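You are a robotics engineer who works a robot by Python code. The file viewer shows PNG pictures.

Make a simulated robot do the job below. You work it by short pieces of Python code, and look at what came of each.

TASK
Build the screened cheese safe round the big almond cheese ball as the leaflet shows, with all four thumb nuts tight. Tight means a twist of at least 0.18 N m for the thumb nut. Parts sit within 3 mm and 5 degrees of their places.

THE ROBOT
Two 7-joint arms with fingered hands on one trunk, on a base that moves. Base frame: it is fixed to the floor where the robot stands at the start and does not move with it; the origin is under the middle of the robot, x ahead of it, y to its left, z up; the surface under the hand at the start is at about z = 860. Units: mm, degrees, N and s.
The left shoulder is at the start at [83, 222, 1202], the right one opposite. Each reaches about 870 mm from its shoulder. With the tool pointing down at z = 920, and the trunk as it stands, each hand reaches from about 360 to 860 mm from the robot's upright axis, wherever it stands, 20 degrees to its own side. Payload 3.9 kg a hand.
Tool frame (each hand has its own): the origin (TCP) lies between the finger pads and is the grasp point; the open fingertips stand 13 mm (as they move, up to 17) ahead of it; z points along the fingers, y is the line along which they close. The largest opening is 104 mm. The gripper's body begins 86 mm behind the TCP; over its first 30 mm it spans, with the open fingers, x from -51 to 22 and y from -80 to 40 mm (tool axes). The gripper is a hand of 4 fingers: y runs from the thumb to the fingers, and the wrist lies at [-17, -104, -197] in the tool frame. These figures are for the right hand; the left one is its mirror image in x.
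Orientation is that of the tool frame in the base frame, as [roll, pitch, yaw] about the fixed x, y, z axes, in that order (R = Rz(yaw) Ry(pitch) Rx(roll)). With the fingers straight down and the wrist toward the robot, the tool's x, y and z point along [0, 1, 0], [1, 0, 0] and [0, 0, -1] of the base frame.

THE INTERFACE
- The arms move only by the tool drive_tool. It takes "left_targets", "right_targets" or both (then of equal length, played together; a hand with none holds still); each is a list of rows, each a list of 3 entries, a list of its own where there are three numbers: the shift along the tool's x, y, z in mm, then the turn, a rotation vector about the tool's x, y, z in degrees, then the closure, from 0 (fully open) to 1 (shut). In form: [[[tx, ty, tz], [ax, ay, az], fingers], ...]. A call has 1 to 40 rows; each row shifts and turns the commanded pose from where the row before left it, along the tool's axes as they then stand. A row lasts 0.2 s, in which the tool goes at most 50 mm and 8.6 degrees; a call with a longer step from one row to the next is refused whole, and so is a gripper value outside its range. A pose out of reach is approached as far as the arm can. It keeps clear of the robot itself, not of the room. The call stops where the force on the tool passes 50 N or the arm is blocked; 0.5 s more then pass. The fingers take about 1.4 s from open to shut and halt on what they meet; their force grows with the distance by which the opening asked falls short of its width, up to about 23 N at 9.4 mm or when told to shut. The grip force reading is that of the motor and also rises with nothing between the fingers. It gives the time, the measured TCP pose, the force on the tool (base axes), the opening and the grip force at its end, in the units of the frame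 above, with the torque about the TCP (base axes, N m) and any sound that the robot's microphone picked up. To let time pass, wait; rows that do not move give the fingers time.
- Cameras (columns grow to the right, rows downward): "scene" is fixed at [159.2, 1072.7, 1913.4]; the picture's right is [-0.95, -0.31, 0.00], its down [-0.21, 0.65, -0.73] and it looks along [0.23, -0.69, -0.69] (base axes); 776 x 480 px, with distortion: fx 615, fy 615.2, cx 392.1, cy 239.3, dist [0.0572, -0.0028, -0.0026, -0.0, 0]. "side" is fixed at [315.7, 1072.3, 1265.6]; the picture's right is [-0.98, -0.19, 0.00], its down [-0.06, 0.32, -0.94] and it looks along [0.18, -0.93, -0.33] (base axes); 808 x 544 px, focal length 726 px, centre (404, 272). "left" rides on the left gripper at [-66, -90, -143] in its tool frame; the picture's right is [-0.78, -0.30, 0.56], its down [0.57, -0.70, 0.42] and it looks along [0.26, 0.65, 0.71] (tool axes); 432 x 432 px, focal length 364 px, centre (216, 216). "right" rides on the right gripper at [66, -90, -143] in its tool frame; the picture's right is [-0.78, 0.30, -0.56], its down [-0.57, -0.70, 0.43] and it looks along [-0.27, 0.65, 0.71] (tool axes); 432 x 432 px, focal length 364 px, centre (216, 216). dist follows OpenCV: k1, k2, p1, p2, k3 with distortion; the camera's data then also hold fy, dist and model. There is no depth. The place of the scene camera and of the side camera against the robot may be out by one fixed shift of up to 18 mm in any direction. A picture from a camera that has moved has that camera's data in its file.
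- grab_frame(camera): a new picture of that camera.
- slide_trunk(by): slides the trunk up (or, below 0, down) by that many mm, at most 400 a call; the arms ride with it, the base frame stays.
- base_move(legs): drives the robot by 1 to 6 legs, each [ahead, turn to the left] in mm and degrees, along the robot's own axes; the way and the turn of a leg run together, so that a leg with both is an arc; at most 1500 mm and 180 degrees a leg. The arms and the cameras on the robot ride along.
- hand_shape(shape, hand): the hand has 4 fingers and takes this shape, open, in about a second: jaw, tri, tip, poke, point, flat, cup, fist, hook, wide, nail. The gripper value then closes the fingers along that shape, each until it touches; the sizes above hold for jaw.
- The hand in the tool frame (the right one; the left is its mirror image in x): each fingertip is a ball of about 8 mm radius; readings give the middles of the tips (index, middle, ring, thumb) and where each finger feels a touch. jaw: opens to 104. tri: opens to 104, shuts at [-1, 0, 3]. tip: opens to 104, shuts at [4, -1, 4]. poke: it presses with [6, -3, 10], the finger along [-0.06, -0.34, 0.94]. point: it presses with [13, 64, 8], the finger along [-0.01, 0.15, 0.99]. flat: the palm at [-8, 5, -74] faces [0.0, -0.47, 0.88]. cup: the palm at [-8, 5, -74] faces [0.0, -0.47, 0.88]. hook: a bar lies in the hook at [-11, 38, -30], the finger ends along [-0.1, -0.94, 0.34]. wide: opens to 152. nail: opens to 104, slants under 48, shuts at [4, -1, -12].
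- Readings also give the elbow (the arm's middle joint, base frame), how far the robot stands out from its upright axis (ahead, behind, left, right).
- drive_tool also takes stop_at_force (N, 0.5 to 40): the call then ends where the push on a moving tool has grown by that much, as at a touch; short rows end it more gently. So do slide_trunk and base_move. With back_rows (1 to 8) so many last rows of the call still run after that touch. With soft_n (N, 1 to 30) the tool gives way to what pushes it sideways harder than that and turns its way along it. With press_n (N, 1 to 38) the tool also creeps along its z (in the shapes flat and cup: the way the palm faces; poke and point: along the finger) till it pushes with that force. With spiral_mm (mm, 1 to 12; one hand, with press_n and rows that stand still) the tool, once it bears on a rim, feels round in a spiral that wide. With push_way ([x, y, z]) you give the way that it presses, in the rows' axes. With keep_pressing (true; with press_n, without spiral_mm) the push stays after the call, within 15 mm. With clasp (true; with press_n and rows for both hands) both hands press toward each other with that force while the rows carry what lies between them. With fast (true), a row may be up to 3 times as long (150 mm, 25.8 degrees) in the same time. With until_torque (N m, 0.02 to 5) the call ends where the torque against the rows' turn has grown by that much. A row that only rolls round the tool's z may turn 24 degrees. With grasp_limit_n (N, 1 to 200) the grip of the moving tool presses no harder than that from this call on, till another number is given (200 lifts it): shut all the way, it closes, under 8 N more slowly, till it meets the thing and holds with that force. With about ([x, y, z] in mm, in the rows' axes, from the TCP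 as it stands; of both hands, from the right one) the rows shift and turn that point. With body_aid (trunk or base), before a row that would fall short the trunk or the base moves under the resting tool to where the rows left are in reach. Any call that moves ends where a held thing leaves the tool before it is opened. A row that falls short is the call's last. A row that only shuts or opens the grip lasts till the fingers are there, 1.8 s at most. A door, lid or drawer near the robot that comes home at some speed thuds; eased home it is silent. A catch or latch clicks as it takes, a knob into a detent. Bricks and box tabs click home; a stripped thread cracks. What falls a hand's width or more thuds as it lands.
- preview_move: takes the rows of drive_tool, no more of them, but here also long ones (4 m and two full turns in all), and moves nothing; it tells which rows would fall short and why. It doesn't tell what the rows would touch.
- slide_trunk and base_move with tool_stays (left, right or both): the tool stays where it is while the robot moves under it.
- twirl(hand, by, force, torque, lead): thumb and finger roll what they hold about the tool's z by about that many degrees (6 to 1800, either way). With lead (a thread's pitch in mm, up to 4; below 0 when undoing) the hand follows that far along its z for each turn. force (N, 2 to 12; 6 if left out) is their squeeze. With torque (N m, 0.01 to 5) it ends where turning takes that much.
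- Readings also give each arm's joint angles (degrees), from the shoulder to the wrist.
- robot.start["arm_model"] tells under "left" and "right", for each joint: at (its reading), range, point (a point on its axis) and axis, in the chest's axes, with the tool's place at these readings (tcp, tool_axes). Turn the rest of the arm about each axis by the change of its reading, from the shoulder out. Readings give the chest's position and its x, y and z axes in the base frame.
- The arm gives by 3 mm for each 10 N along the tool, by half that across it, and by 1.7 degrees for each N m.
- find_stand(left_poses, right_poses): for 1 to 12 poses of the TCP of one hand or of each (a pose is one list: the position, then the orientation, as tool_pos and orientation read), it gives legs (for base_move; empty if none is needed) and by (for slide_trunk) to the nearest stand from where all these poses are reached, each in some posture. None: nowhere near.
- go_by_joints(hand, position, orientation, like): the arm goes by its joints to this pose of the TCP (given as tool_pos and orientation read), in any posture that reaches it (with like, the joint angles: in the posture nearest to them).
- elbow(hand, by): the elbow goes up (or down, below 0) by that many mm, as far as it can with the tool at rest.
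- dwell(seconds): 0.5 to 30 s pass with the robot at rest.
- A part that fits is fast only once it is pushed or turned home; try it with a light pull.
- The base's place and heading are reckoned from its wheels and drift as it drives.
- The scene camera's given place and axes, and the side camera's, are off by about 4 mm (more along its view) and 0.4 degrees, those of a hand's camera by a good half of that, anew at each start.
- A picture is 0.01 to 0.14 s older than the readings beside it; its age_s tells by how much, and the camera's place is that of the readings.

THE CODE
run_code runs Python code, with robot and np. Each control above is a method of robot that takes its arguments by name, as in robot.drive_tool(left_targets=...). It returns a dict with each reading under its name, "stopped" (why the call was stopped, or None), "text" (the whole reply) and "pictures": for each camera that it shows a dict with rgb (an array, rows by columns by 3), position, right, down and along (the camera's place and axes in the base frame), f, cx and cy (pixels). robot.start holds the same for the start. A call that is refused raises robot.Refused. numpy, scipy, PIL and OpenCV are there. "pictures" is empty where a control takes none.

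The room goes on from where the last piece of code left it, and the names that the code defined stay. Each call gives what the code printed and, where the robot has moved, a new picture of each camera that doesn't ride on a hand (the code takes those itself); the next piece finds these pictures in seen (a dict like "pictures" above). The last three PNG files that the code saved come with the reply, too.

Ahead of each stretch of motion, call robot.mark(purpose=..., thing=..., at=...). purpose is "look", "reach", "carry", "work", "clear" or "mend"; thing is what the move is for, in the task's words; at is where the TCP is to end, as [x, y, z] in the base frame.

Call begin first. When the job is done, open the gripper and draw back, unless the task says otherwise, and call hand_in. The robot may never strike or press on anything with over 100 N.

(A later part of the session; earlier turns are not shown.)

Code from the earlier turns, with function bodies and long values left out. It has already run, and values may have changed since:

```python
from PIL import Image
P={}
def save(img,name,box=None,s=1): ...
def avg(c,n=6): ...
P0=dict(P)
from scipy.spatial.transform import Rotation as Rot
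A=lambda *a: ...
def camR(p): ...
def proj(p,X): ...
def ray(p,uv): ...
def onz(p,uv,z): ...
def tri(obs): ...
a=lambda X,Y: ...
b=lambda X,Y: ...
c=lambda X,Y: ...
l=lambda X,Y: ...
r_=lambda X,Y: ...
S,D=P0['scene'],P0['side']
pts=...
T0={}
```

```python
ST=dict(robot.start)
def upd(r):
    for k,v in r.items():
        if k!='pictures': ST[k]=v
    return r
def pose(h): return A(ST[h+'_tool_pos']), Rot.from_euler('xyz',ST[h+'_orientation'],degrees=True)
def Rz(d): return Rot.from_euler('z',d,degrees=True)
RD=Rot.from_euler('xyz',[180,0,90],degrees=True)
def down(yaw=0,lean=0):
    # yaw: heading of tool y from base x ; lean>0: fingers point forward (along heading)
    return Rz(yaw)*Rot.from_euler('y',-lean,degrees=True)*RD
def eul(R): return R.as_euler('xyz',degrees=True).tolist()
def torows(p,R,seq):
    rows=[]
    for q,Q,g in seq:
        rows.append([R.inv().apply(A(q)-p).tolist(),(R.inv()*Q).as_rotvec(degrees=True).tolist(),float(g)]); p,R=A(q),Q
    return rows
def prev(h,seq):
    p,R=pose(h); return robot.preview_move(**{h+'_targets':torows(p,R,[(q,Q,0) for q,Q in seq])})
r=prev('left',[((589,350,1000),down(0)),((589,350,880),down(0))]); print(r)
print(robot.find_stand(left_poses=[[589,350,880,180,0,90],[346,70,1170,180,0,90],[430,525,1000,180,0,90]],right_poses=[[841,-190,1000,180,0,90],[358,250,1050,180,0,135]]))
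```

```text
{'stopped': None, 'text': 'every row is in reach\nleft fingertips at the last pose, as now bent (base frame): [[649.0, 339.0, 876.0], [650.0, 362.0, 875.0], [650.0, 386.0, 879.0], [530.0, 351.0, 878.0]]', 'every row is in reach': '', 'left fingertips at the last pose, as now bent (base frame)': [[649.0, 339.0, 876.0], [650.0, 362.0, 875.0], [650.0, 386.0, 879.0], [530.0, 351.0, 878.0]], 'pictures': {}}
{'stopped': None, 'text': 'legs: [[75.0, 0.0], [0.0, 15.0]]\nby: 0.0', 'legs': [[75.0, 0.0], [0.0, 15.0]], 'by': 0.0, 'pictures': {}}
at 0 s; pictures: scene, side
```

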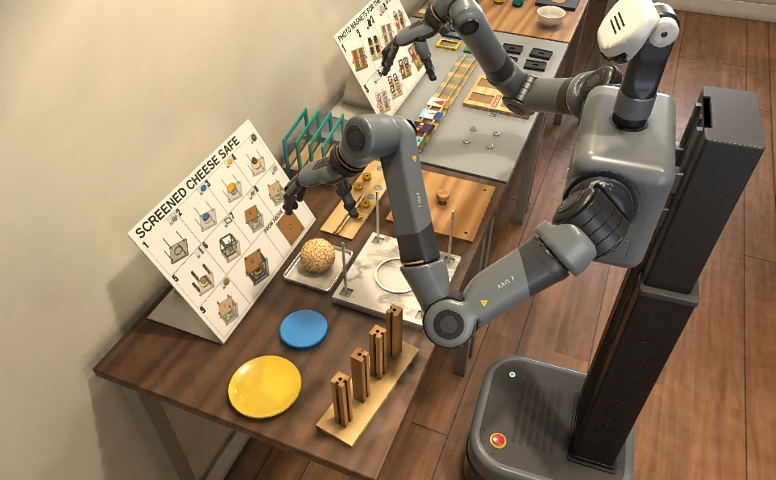

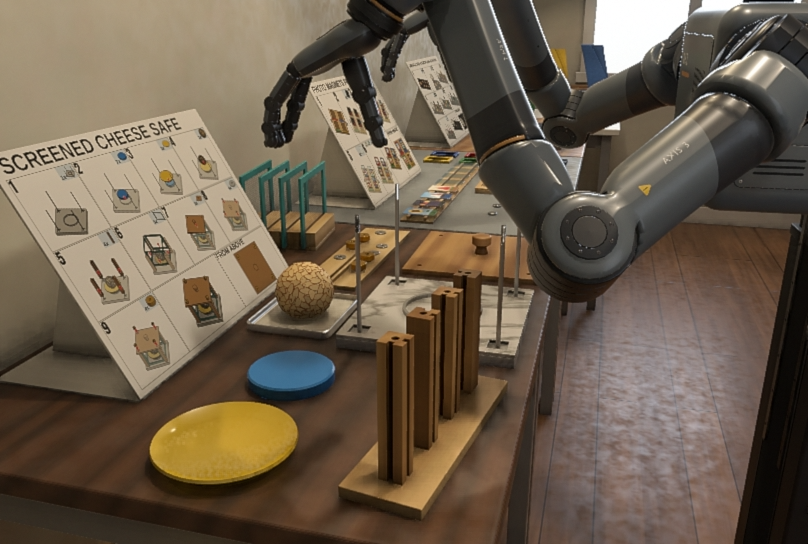

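```python
AM=robot.start['arm_model']
def fk(h,q,chest=None):
    m=AM[h]; chest=A(ST['chest position']) if chest is None else A(chest)
    R=np.eye(3); t=np.zeros(3); pts=[]; axs=[]
    for i in range(7):
        ax=A(m['axis'][i]); ax/=np.linalg.norm(ax); p=A(m['point'][i])
        pts.append(R@p+t+chest); axs.append(R@ax)
        Ri=Rot.from_rotvec(ax*np.radians(q[i]-m['at'][i])).as_matrix()
        t=R@(p-Ri@p)+t; R=R@Ri
    return R@A(m['tcp'])+t+chest, Rot.from_matrix(R@A(m['tool_axes']).T), np.array(pts), np.array(axs)
def ik(h,p,R,q0,chest=None,it=60):
    q=A(q0).copy(); rg=A(AM[h]['range'])
    for k in range(it):
        t,Q,pts,axs=fk(h,q,chest)
        e=np.r_[A(p)-t,(R*Q.inv()).as_rotvec()*300]
        if np.linalg.norm(e)<0.2: break
        J=np.vstack([np.cross(axs,t-pts).T,axs.T*300])
        w=np.ones(7)
        for _ in range(3):
            Jw=J*w; dq=w*(Jw.T@np.linalg.solve(Jw@Jw.T+100*np.eye(6),e)); dq=np.degrees(dq)
            bad=((q>=rg[:,1]-1e-6)&(dq>0))|((q<=rg[:,0]+1e-6)&(dq<0))
            if not bad.any(): break
            w[bad]=0
        dq*=min(1,12/np.abs(dq).max())
        q=np.clip(q+dq,rg[:,0],rg[:,1])
    return q,np.linalg.norm(e),pts[3]
tests=[('left',(589,350,875),0),('left',(603,505,880),0),('left',(442,152,895),0),('left',(442,152,895),-45),('left',(637,161,905),0),
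('left',(430,525,1000),-13),('left',(389,350,1000),-13),('left',(389,350,1000),-58),('left',(389,350,1000),-103),('left',(346,70,1170),-4),('left',(346,70,1170),-49),('left',(346,70,1170),-94),('left',(346,70,1010),-4),('left',(358,250,1170),-4),('left',(358,250,1170),-94),('left',(539,230,1170),-4),('left',(527,50,1170),-4),
('right',(841,-190,995),0),('right',(841,-190,1060),0),('right',(533,140,1150),-4),('right',(352,160,1150),-4),('right',(448,240,1150),86),('right',(436,60,1150),86),('right',(448,240,1010),86),('right',(417,-140,900),0),('right',(442,152,1080),0),('right',(358,250,1040),45),('right',(346,70,1040),45),('right',(539,230,1040),45),('right',(615,-230,875),0)]
for h,p,y in tests:
    s=f'{h:5s} {p} {y:4d}'
    for dz in (0,100,180,260):
        q,e,el=ik(h,p,down(y),AM[h]['at'],(0.7,0.6,1197+dz))
        s+=f' | e{e:4.0f} q4 {q[3]:4.0f} q6 {q[5]:4.0f} el{el[2]:5.0f}'
    print(s)
```

```text
left  (589, 350, 875)    0 | e   0 q4  106 q6  -73 el  972 | e   0 q4   95 q6  -59 el 1058 | e   0 q4   82 q6  -47 el 1130 | e   0 q4   64 q6  -33 el 1206
left  (603, 505, 880)    0 | e   0 q4   86 q6  -70 el 1003 | e   0 q4   75 q6  -56 el 1089 | e   0 q4   60 q6  -44 el 1165 | e   0 q4   28 q6  -31 el 1267
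left  (442, 152, 895)    0 | e   0 q4  138 q6  -89 el  951 | e   0 q4  126 q6  -72 el 1043 | e   0 q4  112 q6  -60 el 1115 | e   0 q4   96 q6  -47 el 1184
left  (442, 152, 895)  -45 | e   0 q4  137 q6  -81 el  954 | e   0 q4  126 q6  -65 el 1053 | e   0 q4  114 q6  -53 el 1129 | e   0 q4  100 q6  -41 el 1202
left  (637, 161, 905)    0 | e   0 q4  101 q6  -81 el  985 | e   0 q4   91 q6  -67 el 1063 | e   0 q4   79 q6  -55 el 1132 | e   0 q4   60 q6  -41 el 1208
left  (430, 525, 1000)  -13 | e   0 q4  116 q6 -100 el  987 | e   0 q4  113 q6  -84 el 1073 | e   0 q4  106 q6  -72 el 1151 | e   0 q4   96 q6  -60 el 1230
left  (389, 350, 1000)  -13 | e  15 q4  144 q6 -115 el  920 | e   0 q4  143 q6  -85 el 1044 | e   0 q4  134 q6  -65 el 1152 | e   0 q4  123 q6  -52 el 1235
left  (389, 350, 1000)  -58 | e   0 q4  134 q6 -113 el  964 | e   0 q4  130 q6  -97 el 1063 | e   0 q4  123 q6  -85 el 1149 | e   0 q4  113 q6  -73 el 1231
left  (389, 350, 1000) -103 | e   0 q4  119 q6 -115 el 1045 | e   0 q4  116 q6 -115 el 1090 | e   0 q4  110 q6 -107 el 1161 | e   0 q4  100 q6  -97 el 1237
left  (346, 70, 1170)   -4 | e  51 q4  144 q6 -115 el 1253 | e  80 q4  144 q6 -115 el 1244 | e   0 q4  144 q6 -102 el 1121 | e   0 q4  142 q6  -90 el 1185
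left  (346, 70, 1170)  -49 | e  36 q4  144 q6 -115 el 1104 | e  63 q4  144 q6 -115 el 1092 | e  25 q4  144 q6 -115 el 1117 | e   0 q4  144 q6 -101 el 1211
left  (346, 70, 1170)  -94 | e   0 q4  139 q6 -115 el 1060 | e   8 q4  144 q6 -115 el 1082 | e   7 q4  144 q6 -115 el 1114 | e   0 q4  142 q6  -96 el 1208
left  (346, 70, 1010)   -4 | e   0 q4  144 q6 -107 el  943 | e   0 q4  142 q6  -90 el 1025 | e   0 q4  137 q6  -83 el 1118 | e   0 q4  124 q6  -70 el 1203
left  (358, 250, 1170)   -4 | e  52 q4  144 q6 -115 el 1139 | e  87 q4  144 q6 -115 el 1123 | e  49 q4  144 q6 -115 el 1117 | e  32 q4  144 q6  -95 el 1193
left  (358, 250, 1170)  -94 | e   0 q4  130 q6 -115 el 1090 | e   0 q4  137 q6 -115 el 1120 | e   0 q4  139 q6 -115 el 1156 | e   0 q4  135 q6 -109 el 1222
left  (539, 230, 1170)   -4 | e   0 q4  125 q6 -115 el 1087 | e   0 q4  129 q6 -108 el 1108 | e   0 q4  128 q6  -96 el 1159 | e   0 q4  124 q6  -84 el 1222
left  (527, 50, 1170)   -4 | e   0 q4  123 q6 -114 el 1142 | e   0 q4  124 q6 -113 el 1126 | e   0 q4  123 q6 -103 el 1169 | e   0 q4  119 q6  -92 el 1223
right (841, -190, 995)    0 | e   2 q4   21 q6  -49 el 1205 | e  17 q4   12 q6  -40 el 1258 | e  37 q4   10 q6  -32 el 1299 | e  80 q4   17 q6  -24 el 1346
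right (841, -190, 1060)    0 | e   3 q4   23 q6  -55 el 1234 | e   6 q4   26 q6  -45 el 1285 | e  21 q4   12 q6  -38 el 1330 | e  45 q4   11 q6  -30 el 1371
right (533, 140, 1150)   -4 | e   0 q4   96 q6 -111 el 1200 | e   0 q4   97 q6 -109 el 1200 | e   0 q4   94 q6 -103 el 1228 | e   0 q4   89 q6  -94 el 1274
right (352, 160, 1150)   -4 | e   0 q4  121 q6 -113 el 1294 | e   0 q4  123 q6 -114 el 1310 | e   0 q4  121 q6 -113 el 1310 | e   0 q4  112 q6 -112 el 1286
right (448, 240, 1150)   86 | e   0 q4   91 q6  -89 el 1150 | e   0 q4   94 q6  -83 el 1191 | e   0 q4   94 q6  -75 el 1235 | e   0 q4   89 q6  -68 el 1286
right (436, 60, 1150)   86 | e   0 q4  119 q6 -105 el 1081 | e   0 q4  123 q6  -96 el 1127 | e   0 q4  122 q6  -88 el 1176 | e   0 q4  118 q6  -79 el 1235
right (448, 240, 1010)   86 | e   0 q4   94 q6  -79 el 1072 | e   0 q4   90 q6  -70 el 1132 | e   0 q4   83 q6  -61 el 1190 | e   0 q4   72 q6  -52 el 1256
right (417, -140, 900)    0 | e   0 q4  142 q6  -92 el  950 | e   0 q4  130 q6  -74 el 1055 | e   0 q4  116 q6  -61 el 1124 | e   0 q4  100 q6  -49 el 1191
right (442, 152, 1080)    0 | e   0 q4  113 q6 -113 el 1166 | e   0 q4  110 q6 -111 el 1150 | e   0 q4  103 q6 -103 el 1178 | e   0 q4   95 q6  -93 el 1229
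right (358, 250, 1040)   45 | e   0 q4  112 q6  -95 el 1090 | e   0 q4  108 q6  -87 el 1127 | e   0 q4  101 q6  -78 el 1169 | e   0 q4   91 q6  -68 el 1222
right (346, 70, 1040)   45 | e   0 q4  143 q6 -112 el  972 | e   0 q4  137 q6  -98 el 1017 | e   0 q4  130 q6  -83 el 1094 | e   0 q4  120 q6  -68 el 1175
right (539, 230, 1040)   45 | e   0 q4   86 q6  -81 el 1104 | e   0 q4   83 q6  -72 el 1157 | e   0 q4   76 q6  -63 el 1208 | e   0 q4   64 q6  -52 el 1269
right (615, -230, 875)    0 | e   0 q4  105 q6  -75 el  981 | e   0 q4   94 q6  -61 el 1061 | e   0 q4   80 q6  -49 el 1129 | e   0 q4   60 q6  -35 el 1203
at 0 s; pictures: none, as the robot has not moved
```

```python
def iks(h,p,R,hd,dz,dx=0,q0=None):
    Z=Rz(-hd); return ik(h,Z.apply(A(p)-A(dx,0,0)),Z*R,AM[h]['at'] if q0 is None else q0,(0.7,0.6,1197+dz),it=120)
for h,p,y in tests:
    s=f'{h:5s} {str(p):18s} {y:4d}'
    for hd,dz in ((15,120),(20,150),(25,150),(20,220)):
        q,e,el=iks(h,p,down(y),hd,dz)
        s+=f' | e{e:4.0f} q4 {q[3]:4.0f} q6 {q[5]:4.0f} el{el[2]:5.0f}'
    print(s)
save(S['rgb'],'a.png',(400,150,776,480),4)
save(D['rgb'],'b.png',(480,240,808,544),4)
print('leaflet',[tri([(S,u),(D,v)]) for u,v in [((120+640/5,110+45/5),(780/4,100+37/4)),((120+517/5,110+1168/5),(565/4,100+1197/4))]], onz(S,(120+980/5,110+545/5),870))
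print('table edge',onz(S,(376,478),866),onz(S,a(1425,555),866),onz(S,(95,371),866))
```

```text
left  (589, 350, 875)       0 | e   0 q4   79 q6  -54 el 1089 | e   0 q4   68 q6  -47 el 1124 | e   0 q4   61 q6  -45 el 1136 | e   0 q4   50 q6  -35 el 1196
left  (603, 505, 880)       0 | e   0 q4   56 q6  -49 el 1132 | e   0 q4   37 q6  -41 el 1186 | e   8 q4   16 q6  -32 el 1229 | e  34 q4   28 q6  -24 el 1270
left  (442, 152, 895)       0 | e   0 q4  113 q6  -70 el 1051 | e   0 q4  105 q6  -65 el 1077 | e   0 q4  101 q6  -64 el 1079 | e   0 q4   92 q6  -54 el 1140
left  (442, 152, 895)     -45 | e   0 q4  113 q6  -64 el 1065 | e   0 q4  105 q6  -59 el 1093 | e   0 q4  101 q6  -59 el 1096 | e   0 q4   94 q6  -49 el 1158
left  (637, 161, 905)       0 | e   0 q4   72 q6  -59 el 1106 | e   0 q4   59 q6  -52 el 1146 | e   0 q4   50 q6  -48 el 1162 | e   0 q4   39 q6  -38 el 1220
left  (430, 525, 1000)    -13 | e   0 q4  104 q6  -78 el 1103 | e   0 q4   99 q6  -73 el 1133 | e   0 q4   95 q6  -72 el 1138 | e   0 q4   91 q6  -63 el 1195
left  (389, 350, 1000)    -13 | e   0 q4  133 q6  -77 el 1077 | e   0 q4  127 q6  -73 el 1104 | e   0 q4  123 q6  -73 el 1104 | e   0 q4  118 q6  -62 el 1171
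left  (389, 350, 1000)    -58 | e   0 q4  120 q6  -91 el 1089 | e   0 q4  114 q6  -87 el 1119 | e   0 q4  111 q6  -86 el 1122 | e   0 q4  107 q6  -78 el 1184
left  (389, 350, 1000)   -103 | e   0 q4  105 q6 -112 el 1113 | e   0 q4   98 q6 -108 el 1145 | e   0 q4   93 q6 -107 el 1151 | e   0 q4   90 q6 -101 el 1206
left  (346, 70, 1170)      -4 | e  27 q4  144 q6 -115 el 1178 | e   0 q4  144 q6 -115 el 1152 | e   0 q4  140 q6 -114 el 1146 | e   0 q4  137 q6 -106 el 1143
left  (346, 70, 1170)     -49 | e   8 q4  144 q6 -115 el 1072 | e   0 q4  142 q6 -110 el 1090 | e   0 q4  138 q6 -109 el 1096 | e   0 q4  138 q6 -101 el 1137
left  (346, 70, 1170)     -94 | e   0 q4  134 q6 -109 el 1115 | e   0 q4  130 q6 -104 el 1142 | e   0 q4  126 q6 -103 el 1152 | e   0 q4  129 q6  -98 el 1192
left  (346, 70, 1010)      -4 | e   0 q4  135 q6  -95 el 1035 | e   0 q4  131 q6  -89 el 1086 | e   0 q4  128 q6  -89 el 1086 | e   0 q4  121 q6  -77 el 1146
left  (358, 250, 1170)     -4 | e  39 q4  144 q6 -115 el 1079 | e   8 q4  144 q6 -115 el 1068 | e   0 q4  144 q6 -111 el 1092 | e   0 q4  144 q6  -99 el 1138
left  (358, 250, 1170)    -94 | e   0 q4  128 q6 -115 el 1135 | e   0 q4  125 q6 -115 el 1150 | e   0 q4  120 q6 -115 el 1156 | e   0 q4  123 q6 -110 el 1200
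left  (539, 230, 1170)     -4 | e   0 q4  116 q6  -99 el 1144 | e   0 q4  112 q6  -94 el 1170 | e   0 q4  107 q6  -91 el 1180 | e   0 q4  110 q6  -85 el 1213
left  (527, 50, 1170)      -4 | e   0 q4  111 q6 -103 el 1164 | e   0 q4  106 q6  -98 el 1189 | e   0 q4  102 q6  -95 el 1199 | e   0 q4  104 q6  -90 el 1227
right (841, -190, 995)      0 | e   0 q4   50 q6  -58 el 1185 | e   0 q4   54 q6  -56 el 1194 | e   0 q4   60 q6  -58 el 1182 | e   0 q4   38 q6  -44 el 1262
right (841, -190, 1060)     0 | e   0 q4   57 q6  -66 el 1201 | e   0 q4   61 q6  -65 el 1208 | e   0 q4   67 q6  -67 el 1197 | e   0 q4   53 q6  -55 el 1264
right (533, 140, 1150)     -4 | e   0 q4  112 q6 -115 el 1195 | e   0 q4  115 q6 -115 el 1193 | e   0 q4  121 q6 -115 el 1210 | e   0 q4  111 q6 -108 el 1214
right (352, 160, 1150)     -4 | e   0 q4  134 q6 -115 el 1338 | e   0 q4  138 q6 -115 el 1353 | e   0 q4  142 q6 -114 el 1364 | e   0 q4  133 q6 -115 el 1352
right (448, 240, 1150)     86 | e   0 q4  110 q6  -87 el 1166 | e   0 q4  114 q6  -86 el 1173 | e   0 q4  119 q6  -88 el 1163 | e   0 q4  112 q6  -78 el 1218
right (436, 60, 1150)      86 | e   0 q4  136 q6  -99 el 1112 | e   0 q4  140 q6  -97 el 1127 | e   0 q4  143 q6  -98 el 1121 | e   0 q4  137 q6  -87 el 1185
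right (448, 240, 1010)     86 | e   0 q4  104 q6  -72 el 1115 | e   0 q4  106 q6  -70 el 1130 | e   0 q4  111 q6  -71 el 1124 | e   0 q4   99 q6  -61 el 1187
right (417, -140, 900)      0 | e   0 q4  133 q6  -65 el 1076 | e   0 q4  129 q6  -57 el 1113 | e   0 q4  131 q6  -54 el 1121 | e   0 q4  116 q6  -50 el 1193
right (442, 152, 1080)      0 | e   0 q4  122 q6 -115 el 1165 | e   0 q4  122 q6 -115 el 1146 | e   0 q4  128 q6 -115 el 1175 | e   0 q4  115 q6 -106 el 1178
right (358, 250, 1040)     45 | e   0 q4  117 q6  -91 el 1113 | e   0 q4  118 q6  -89 el 1125 | e   0 q4  122 q6  -91 el 1120 | e   0 q4  110 q6  -80 el 1172
right (346, 70, 1040)      45 | e   0 q4  142 q6  -94 el 1033 | e   0 q4  142 q6  -85 el 1081 | e   0 q4  143 q6  -80 el 1121 | e   0 q4  135 q6  -72 el 1152
right (539, 230, 1040)     45 | e   0 q4   98 q6  -77 el 1135 | e   0 q4  100 q6  -75 el 1146 | e   0 q4  105 q6  -77 el 1138 | e   0 q4   93 q6  -66 el 1197
right (615, -230, 875)      0 | e   0 q4  101 q6  -59 el 1074 | e   0 q4   99 q6  -54 el 1100 | e   0 q4  102 q6  -53 el 1102 | e   0 q4   86 q6  -43 el 1161
leaflet [(array([ 854.9,   11.2, 1132.9]), [[1.3, 0.2], [-2.0, -0.4]]), (array([734.4, 437.6, 872.4]), [[1.3, 0.0], [-2.4, -0.1]])] [711.3  16.  870. ]
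table edge [341.6 608.2 866. ] [ 275.3 -290.   866. ] [948. 572. 866.]
at 0 s; pictures: a.png, b.png
```

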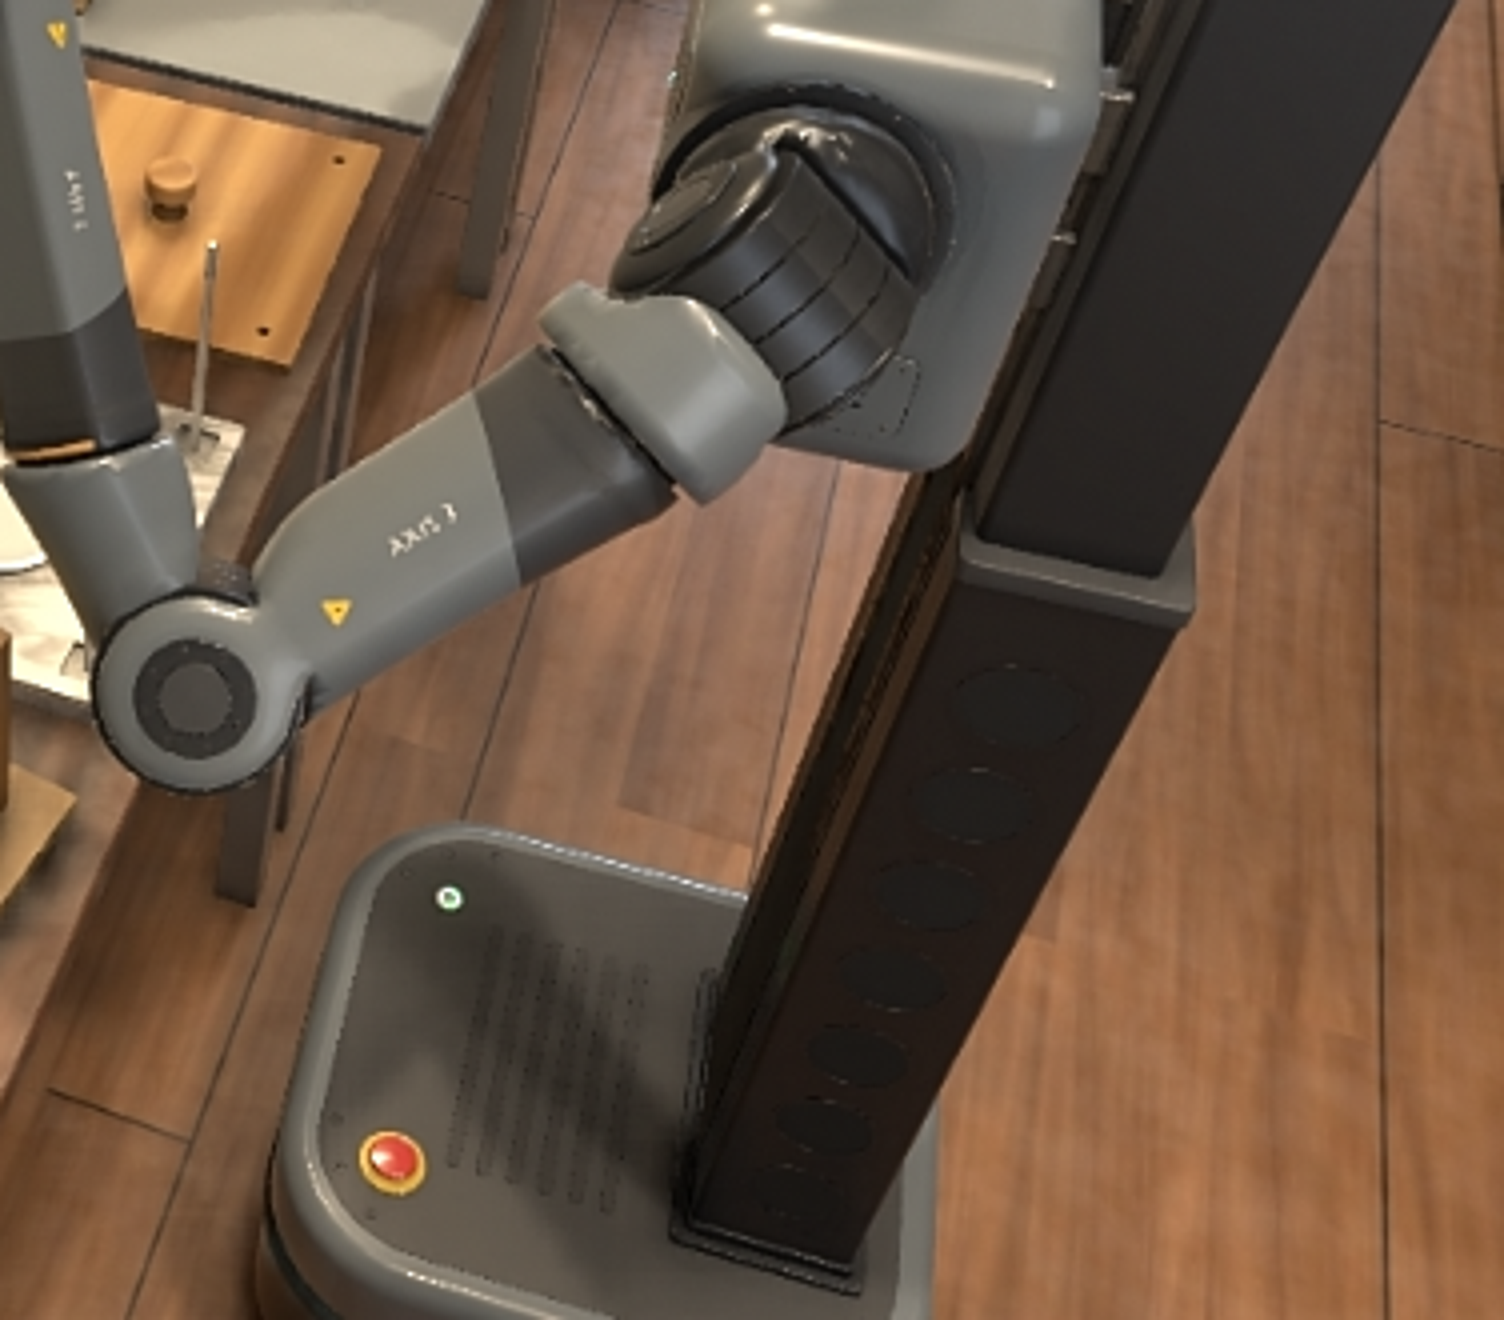

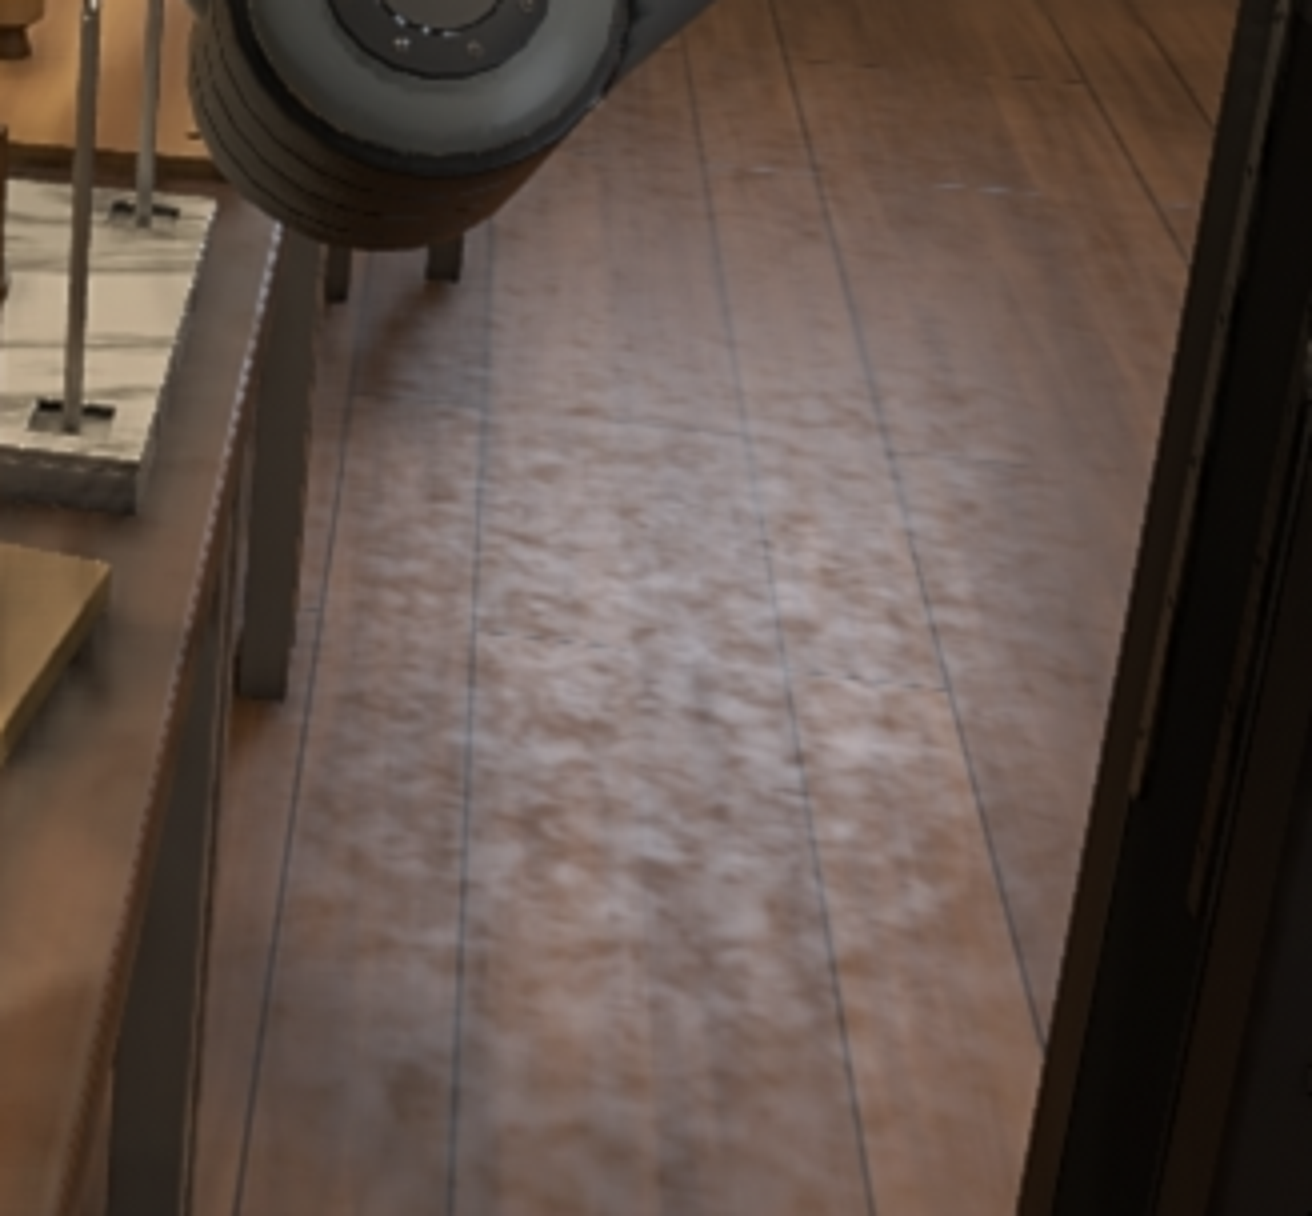

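```python
leg=onz(S,(400+252/4,150+905/4),0); print('leg',leg,np.hypot(*leg[:2]))
print('base corner',onz(S,(400+375/4,150+850/4),250),onz(S,(400+375/4,150+850/4),200))
LOG=[]
def snap(tag,cams=('scene','side','left','right'),n=4):
    d={'tag':tag,'L':pose('left'),'R':pose('right'),'tipsL':A(ST['left_fingertips']),'tipsR':A(ST['right_fingertips'])}
    for c_ in cams: d[c_]=avg(c_,n)
    LOG.append(d); return d
LOG.append(dict(tag='start',L=pose('left'),R=pose('right'),tipsL=A(ST['left_fingertips']),tipsR=A(ST['right_fingertips']),**P0))
def rep(r,hs=('left','right')):
    upd(r)
    print('t',r.get('t'),'stopped:',r.get('stopped'))
    for h in hs:
        if h+'_tool_pos' in r: print(' ',h,r[h+'_tool_pos'],r[h+'_orientation'],'F',r[h+'_force'],'T',r[h+'_torque'],'w',r[h+'_gripper_width'],'g',r[h+'_gripper_force'],'el',r[h+'_elbow'],'q',r[h+'_joint angles'])
    known=('t','stopped','text','pictures','chest axes','stands out','trunk travel left (down, up)','chest position','robot x, y, heading')
    sfx=('_tool_pos','_orientation','_force','_torque','_gripper_width','_gripper_force','_elbow','_joint angles','_shape','_fingertips')
    for k,v in r.items():
        if k in known or k in [h+s for h in ('left','right') for s in sfx]: continue
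        print('   ',k,':',v)
    return r
if np.hypot(*leg[:2])>365:
    robot.mark(purpose='reach',thing='blue cooling disc',at=[569,238,1276])
    rep(robot.slide_trunk(by=150)); s1=snap('up')
    robot.mark(purpose='reach',thing='blue cooling disc',at=[453,418,1276])
    r=rep(robot.base_move(legs=[[0,20]])); print(r['text']); s2=snap('turned')
    save(np.hstack([s1['left']['rgb'],s1['right']['rgb']]),'a.png',s=2)
    save(np.hstack([s2['left']['rgb'],s2['right']['rgb']]),'b.png',s=2)
```

```text
leg [ 316.5 -234.8    0. ] 394.1104953198616
base corner [ 213.7 -146.4  250. ] [ 215.4 -183.   200. ]
t 2.3 stopped: None
  left [571.1, 237.4, 1273.9] [180.0, 0.0, 90.0] F [0.5, -0.3, -0.3] T [0.0, -0.02, -0.01] w 103.6 g 0.2 el [277.5, 367.0, 1197.6] q [39.5, 37.3, -6.6, 120.2, 36.9, -112.3, 33.9]
  right [549.8, -256.9, 1308.8] [-179.8, -0.1, 90.0] F [0.5, -0.4, -0.2] T [-0.01, 0.0, 0.03] w 103.7 g 0.1 el [278.6, -397.8, 1220.5] q [41.3, 43.8, -3.3, 122.6, 45.6, -115.1, 36.5]
t 4.3 stopped: None
  left [449.3, 425.7, 1274.6] [-180.0, 0.0, 110.5] F [0.4, 0.5, -0.7] T [-0.01, -0.03, 0.0] w 103.6 g 0.1 el [130.9, 445.2, 1197.2] q [39.5, 37.3, -6.5, 120.1, 36.9, -112.4, 33.8]
  right [604.8, -46.6, 1309.8] [-179.9, 0.0, 110.5] F [-0.4, -0.2, 0.5] T [0.0, 0.01, 0.0] w 103.7 g 0.1 el [397.9, -271.8, 1220.2] q [41.3, 43.8, -3.3, 122.7, 45.7, -115.1, 36.5]
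t: 4.3
left_tool_pos: [449.3, 425.7, 1274.6]
left_orientation: [-180.0, 0.0, 110.5]
left_force: [0.4, 0.5, -0.7]
left_torque: [-0.01, -0.03, 0.0]
left_gripper_width: 103.6
left_gripper_force: 0.1
left_shape: jaw
left_fingertips: [[-12.7, 59.5, 2.9], [10.8, 60.3, 4.3], [34.8, 60.4, -0.7], [0.4, -59.3, 1.5]]
left_joint angles: [39.5, 37.3, -6.5, 120.1, 36.9, -112.4, 33.8]
left_elbow: [130.9, 445.2, 1197.2]
right_tool_pos: [604.8, -46.6, 1309.8]
right_orientation: [-179.9, 0.0, 110.5]
right_force: [-0.4, -0.2, 0.5]
right_torque: [0.0, 0.01, 0.0]
right_gripper_width: 103.7
right_gripper_force: 0.1
right_shape: jaw
right_fingertips: [[12.0, 59.4, 3.0], [-11.2, 60.4, 4.1], [-34.5, 60.5, -0.3], [0.2, -60.0, 1.1]]
right_joint angles: [41.3, 43.8, -3.3, 122.7, 45.7, -115.1, 36.5]
right_elbow: [397.9, -271.8, 1220.2]
trunk travel left (down, up): [-800.0, 140.0]
robot x, y, heading: [-2.7, 1.1, 20.5]
stands out: [647.0, 236.0, 447.0, 473.0]
chest position: [0.2, 1.5, 1347.0]
chest axes: [[0.9359, 0.3523, -0.0002], [-0.3523, 0.9359, -0.0007], [-0.0001, 0.0008, 1.0]]
at 4 s; pictures: scene, side, a.png, b.png
```

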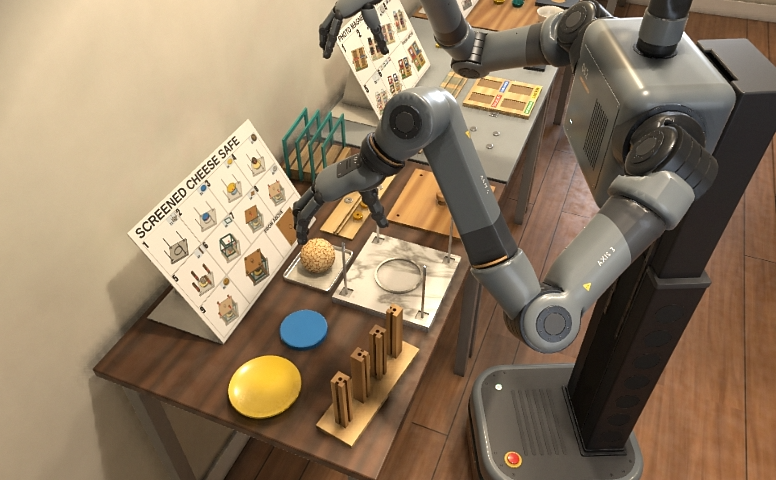

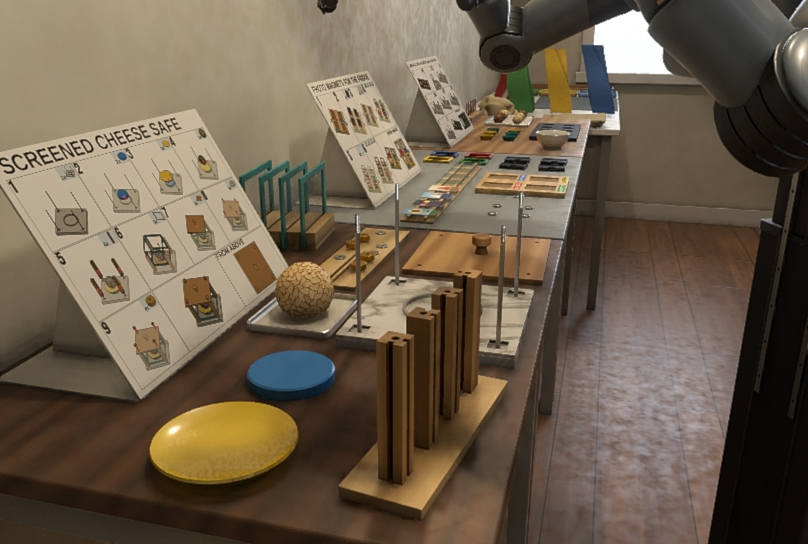

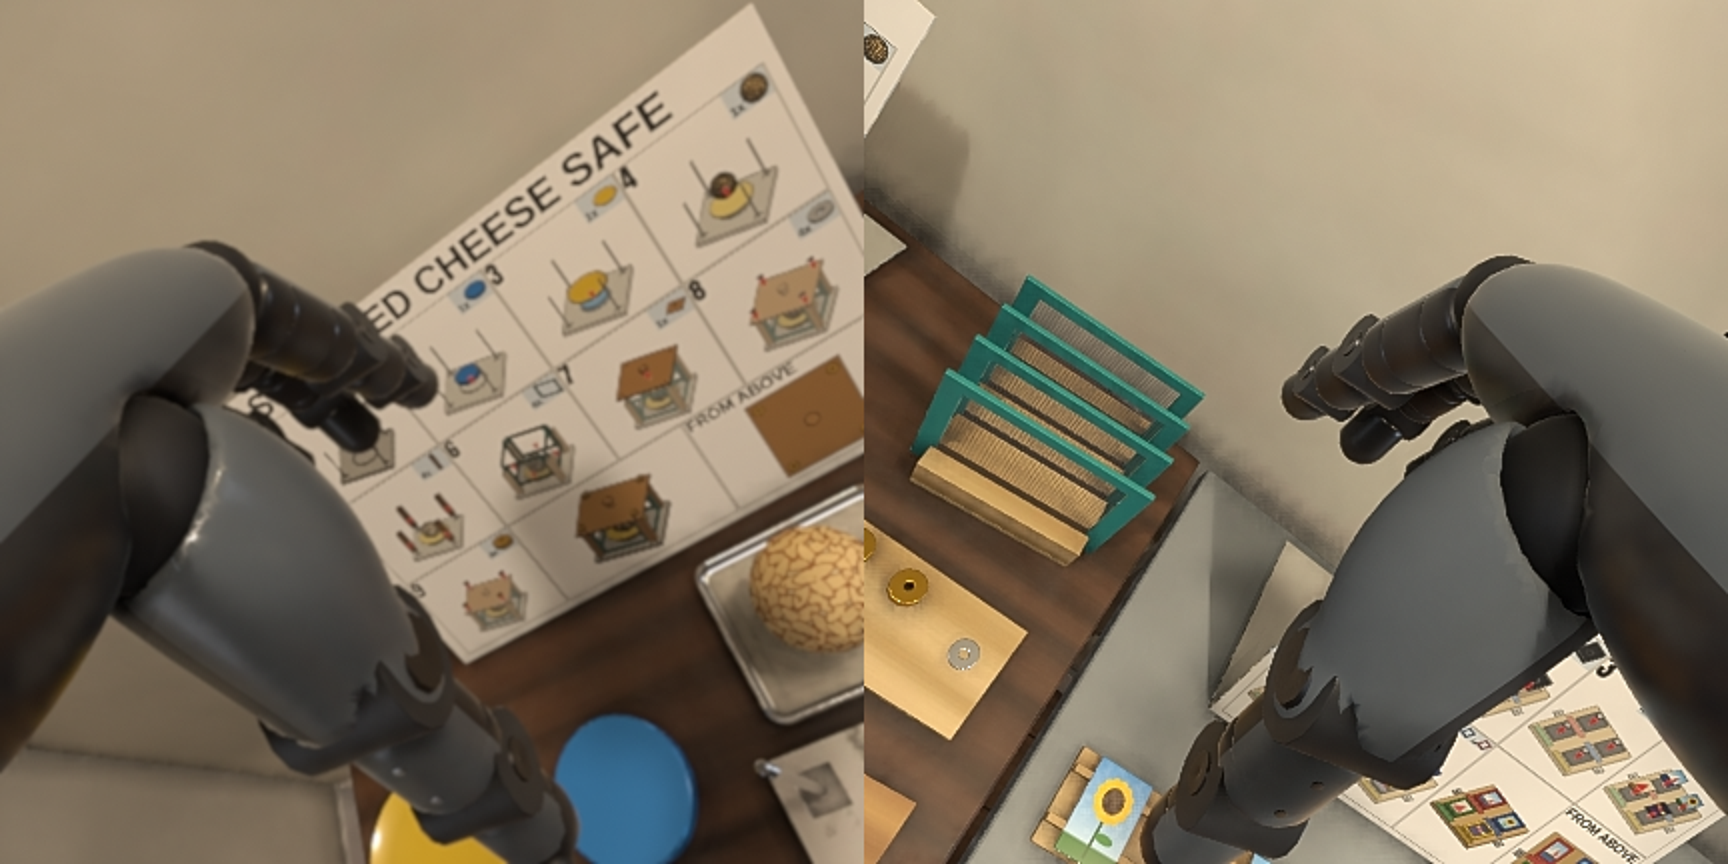

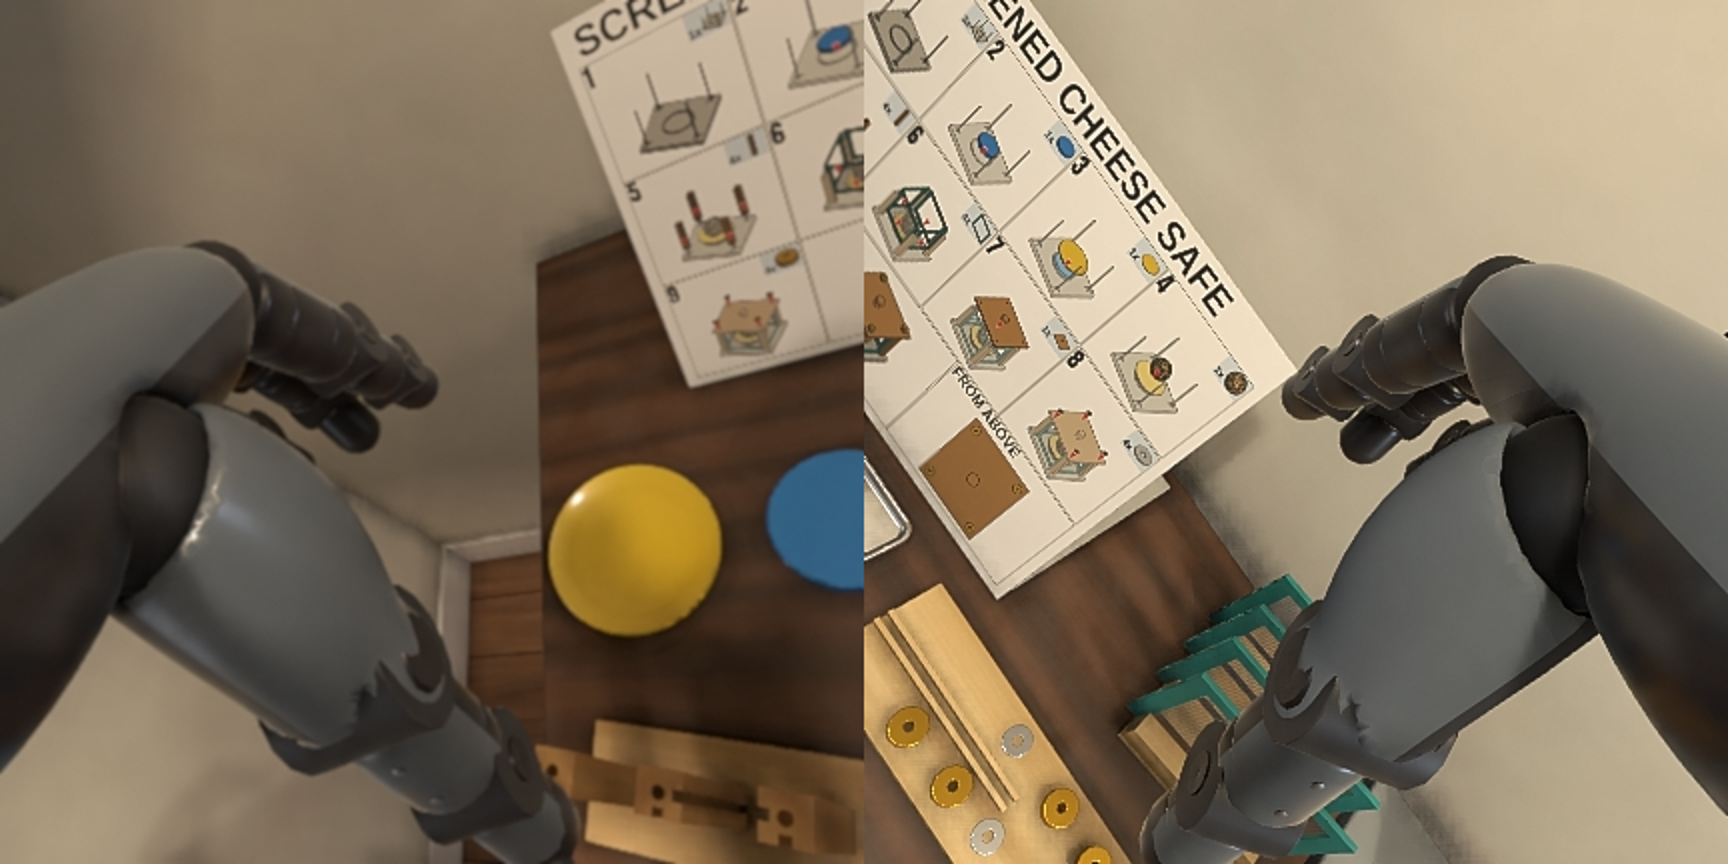

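```python
S2,D2=avg('scene',10),avg('side',10)
save(S2['rgb'],'a.png',(320,175,480,335),9)
save(D2['rgb'],'b.png',(325,175,565,375),7)
save(D2['rgb'],'c.png',(135,335,355,495),7)
```

```text
at 4 s; pictures: a.png, b.png, c.png
```

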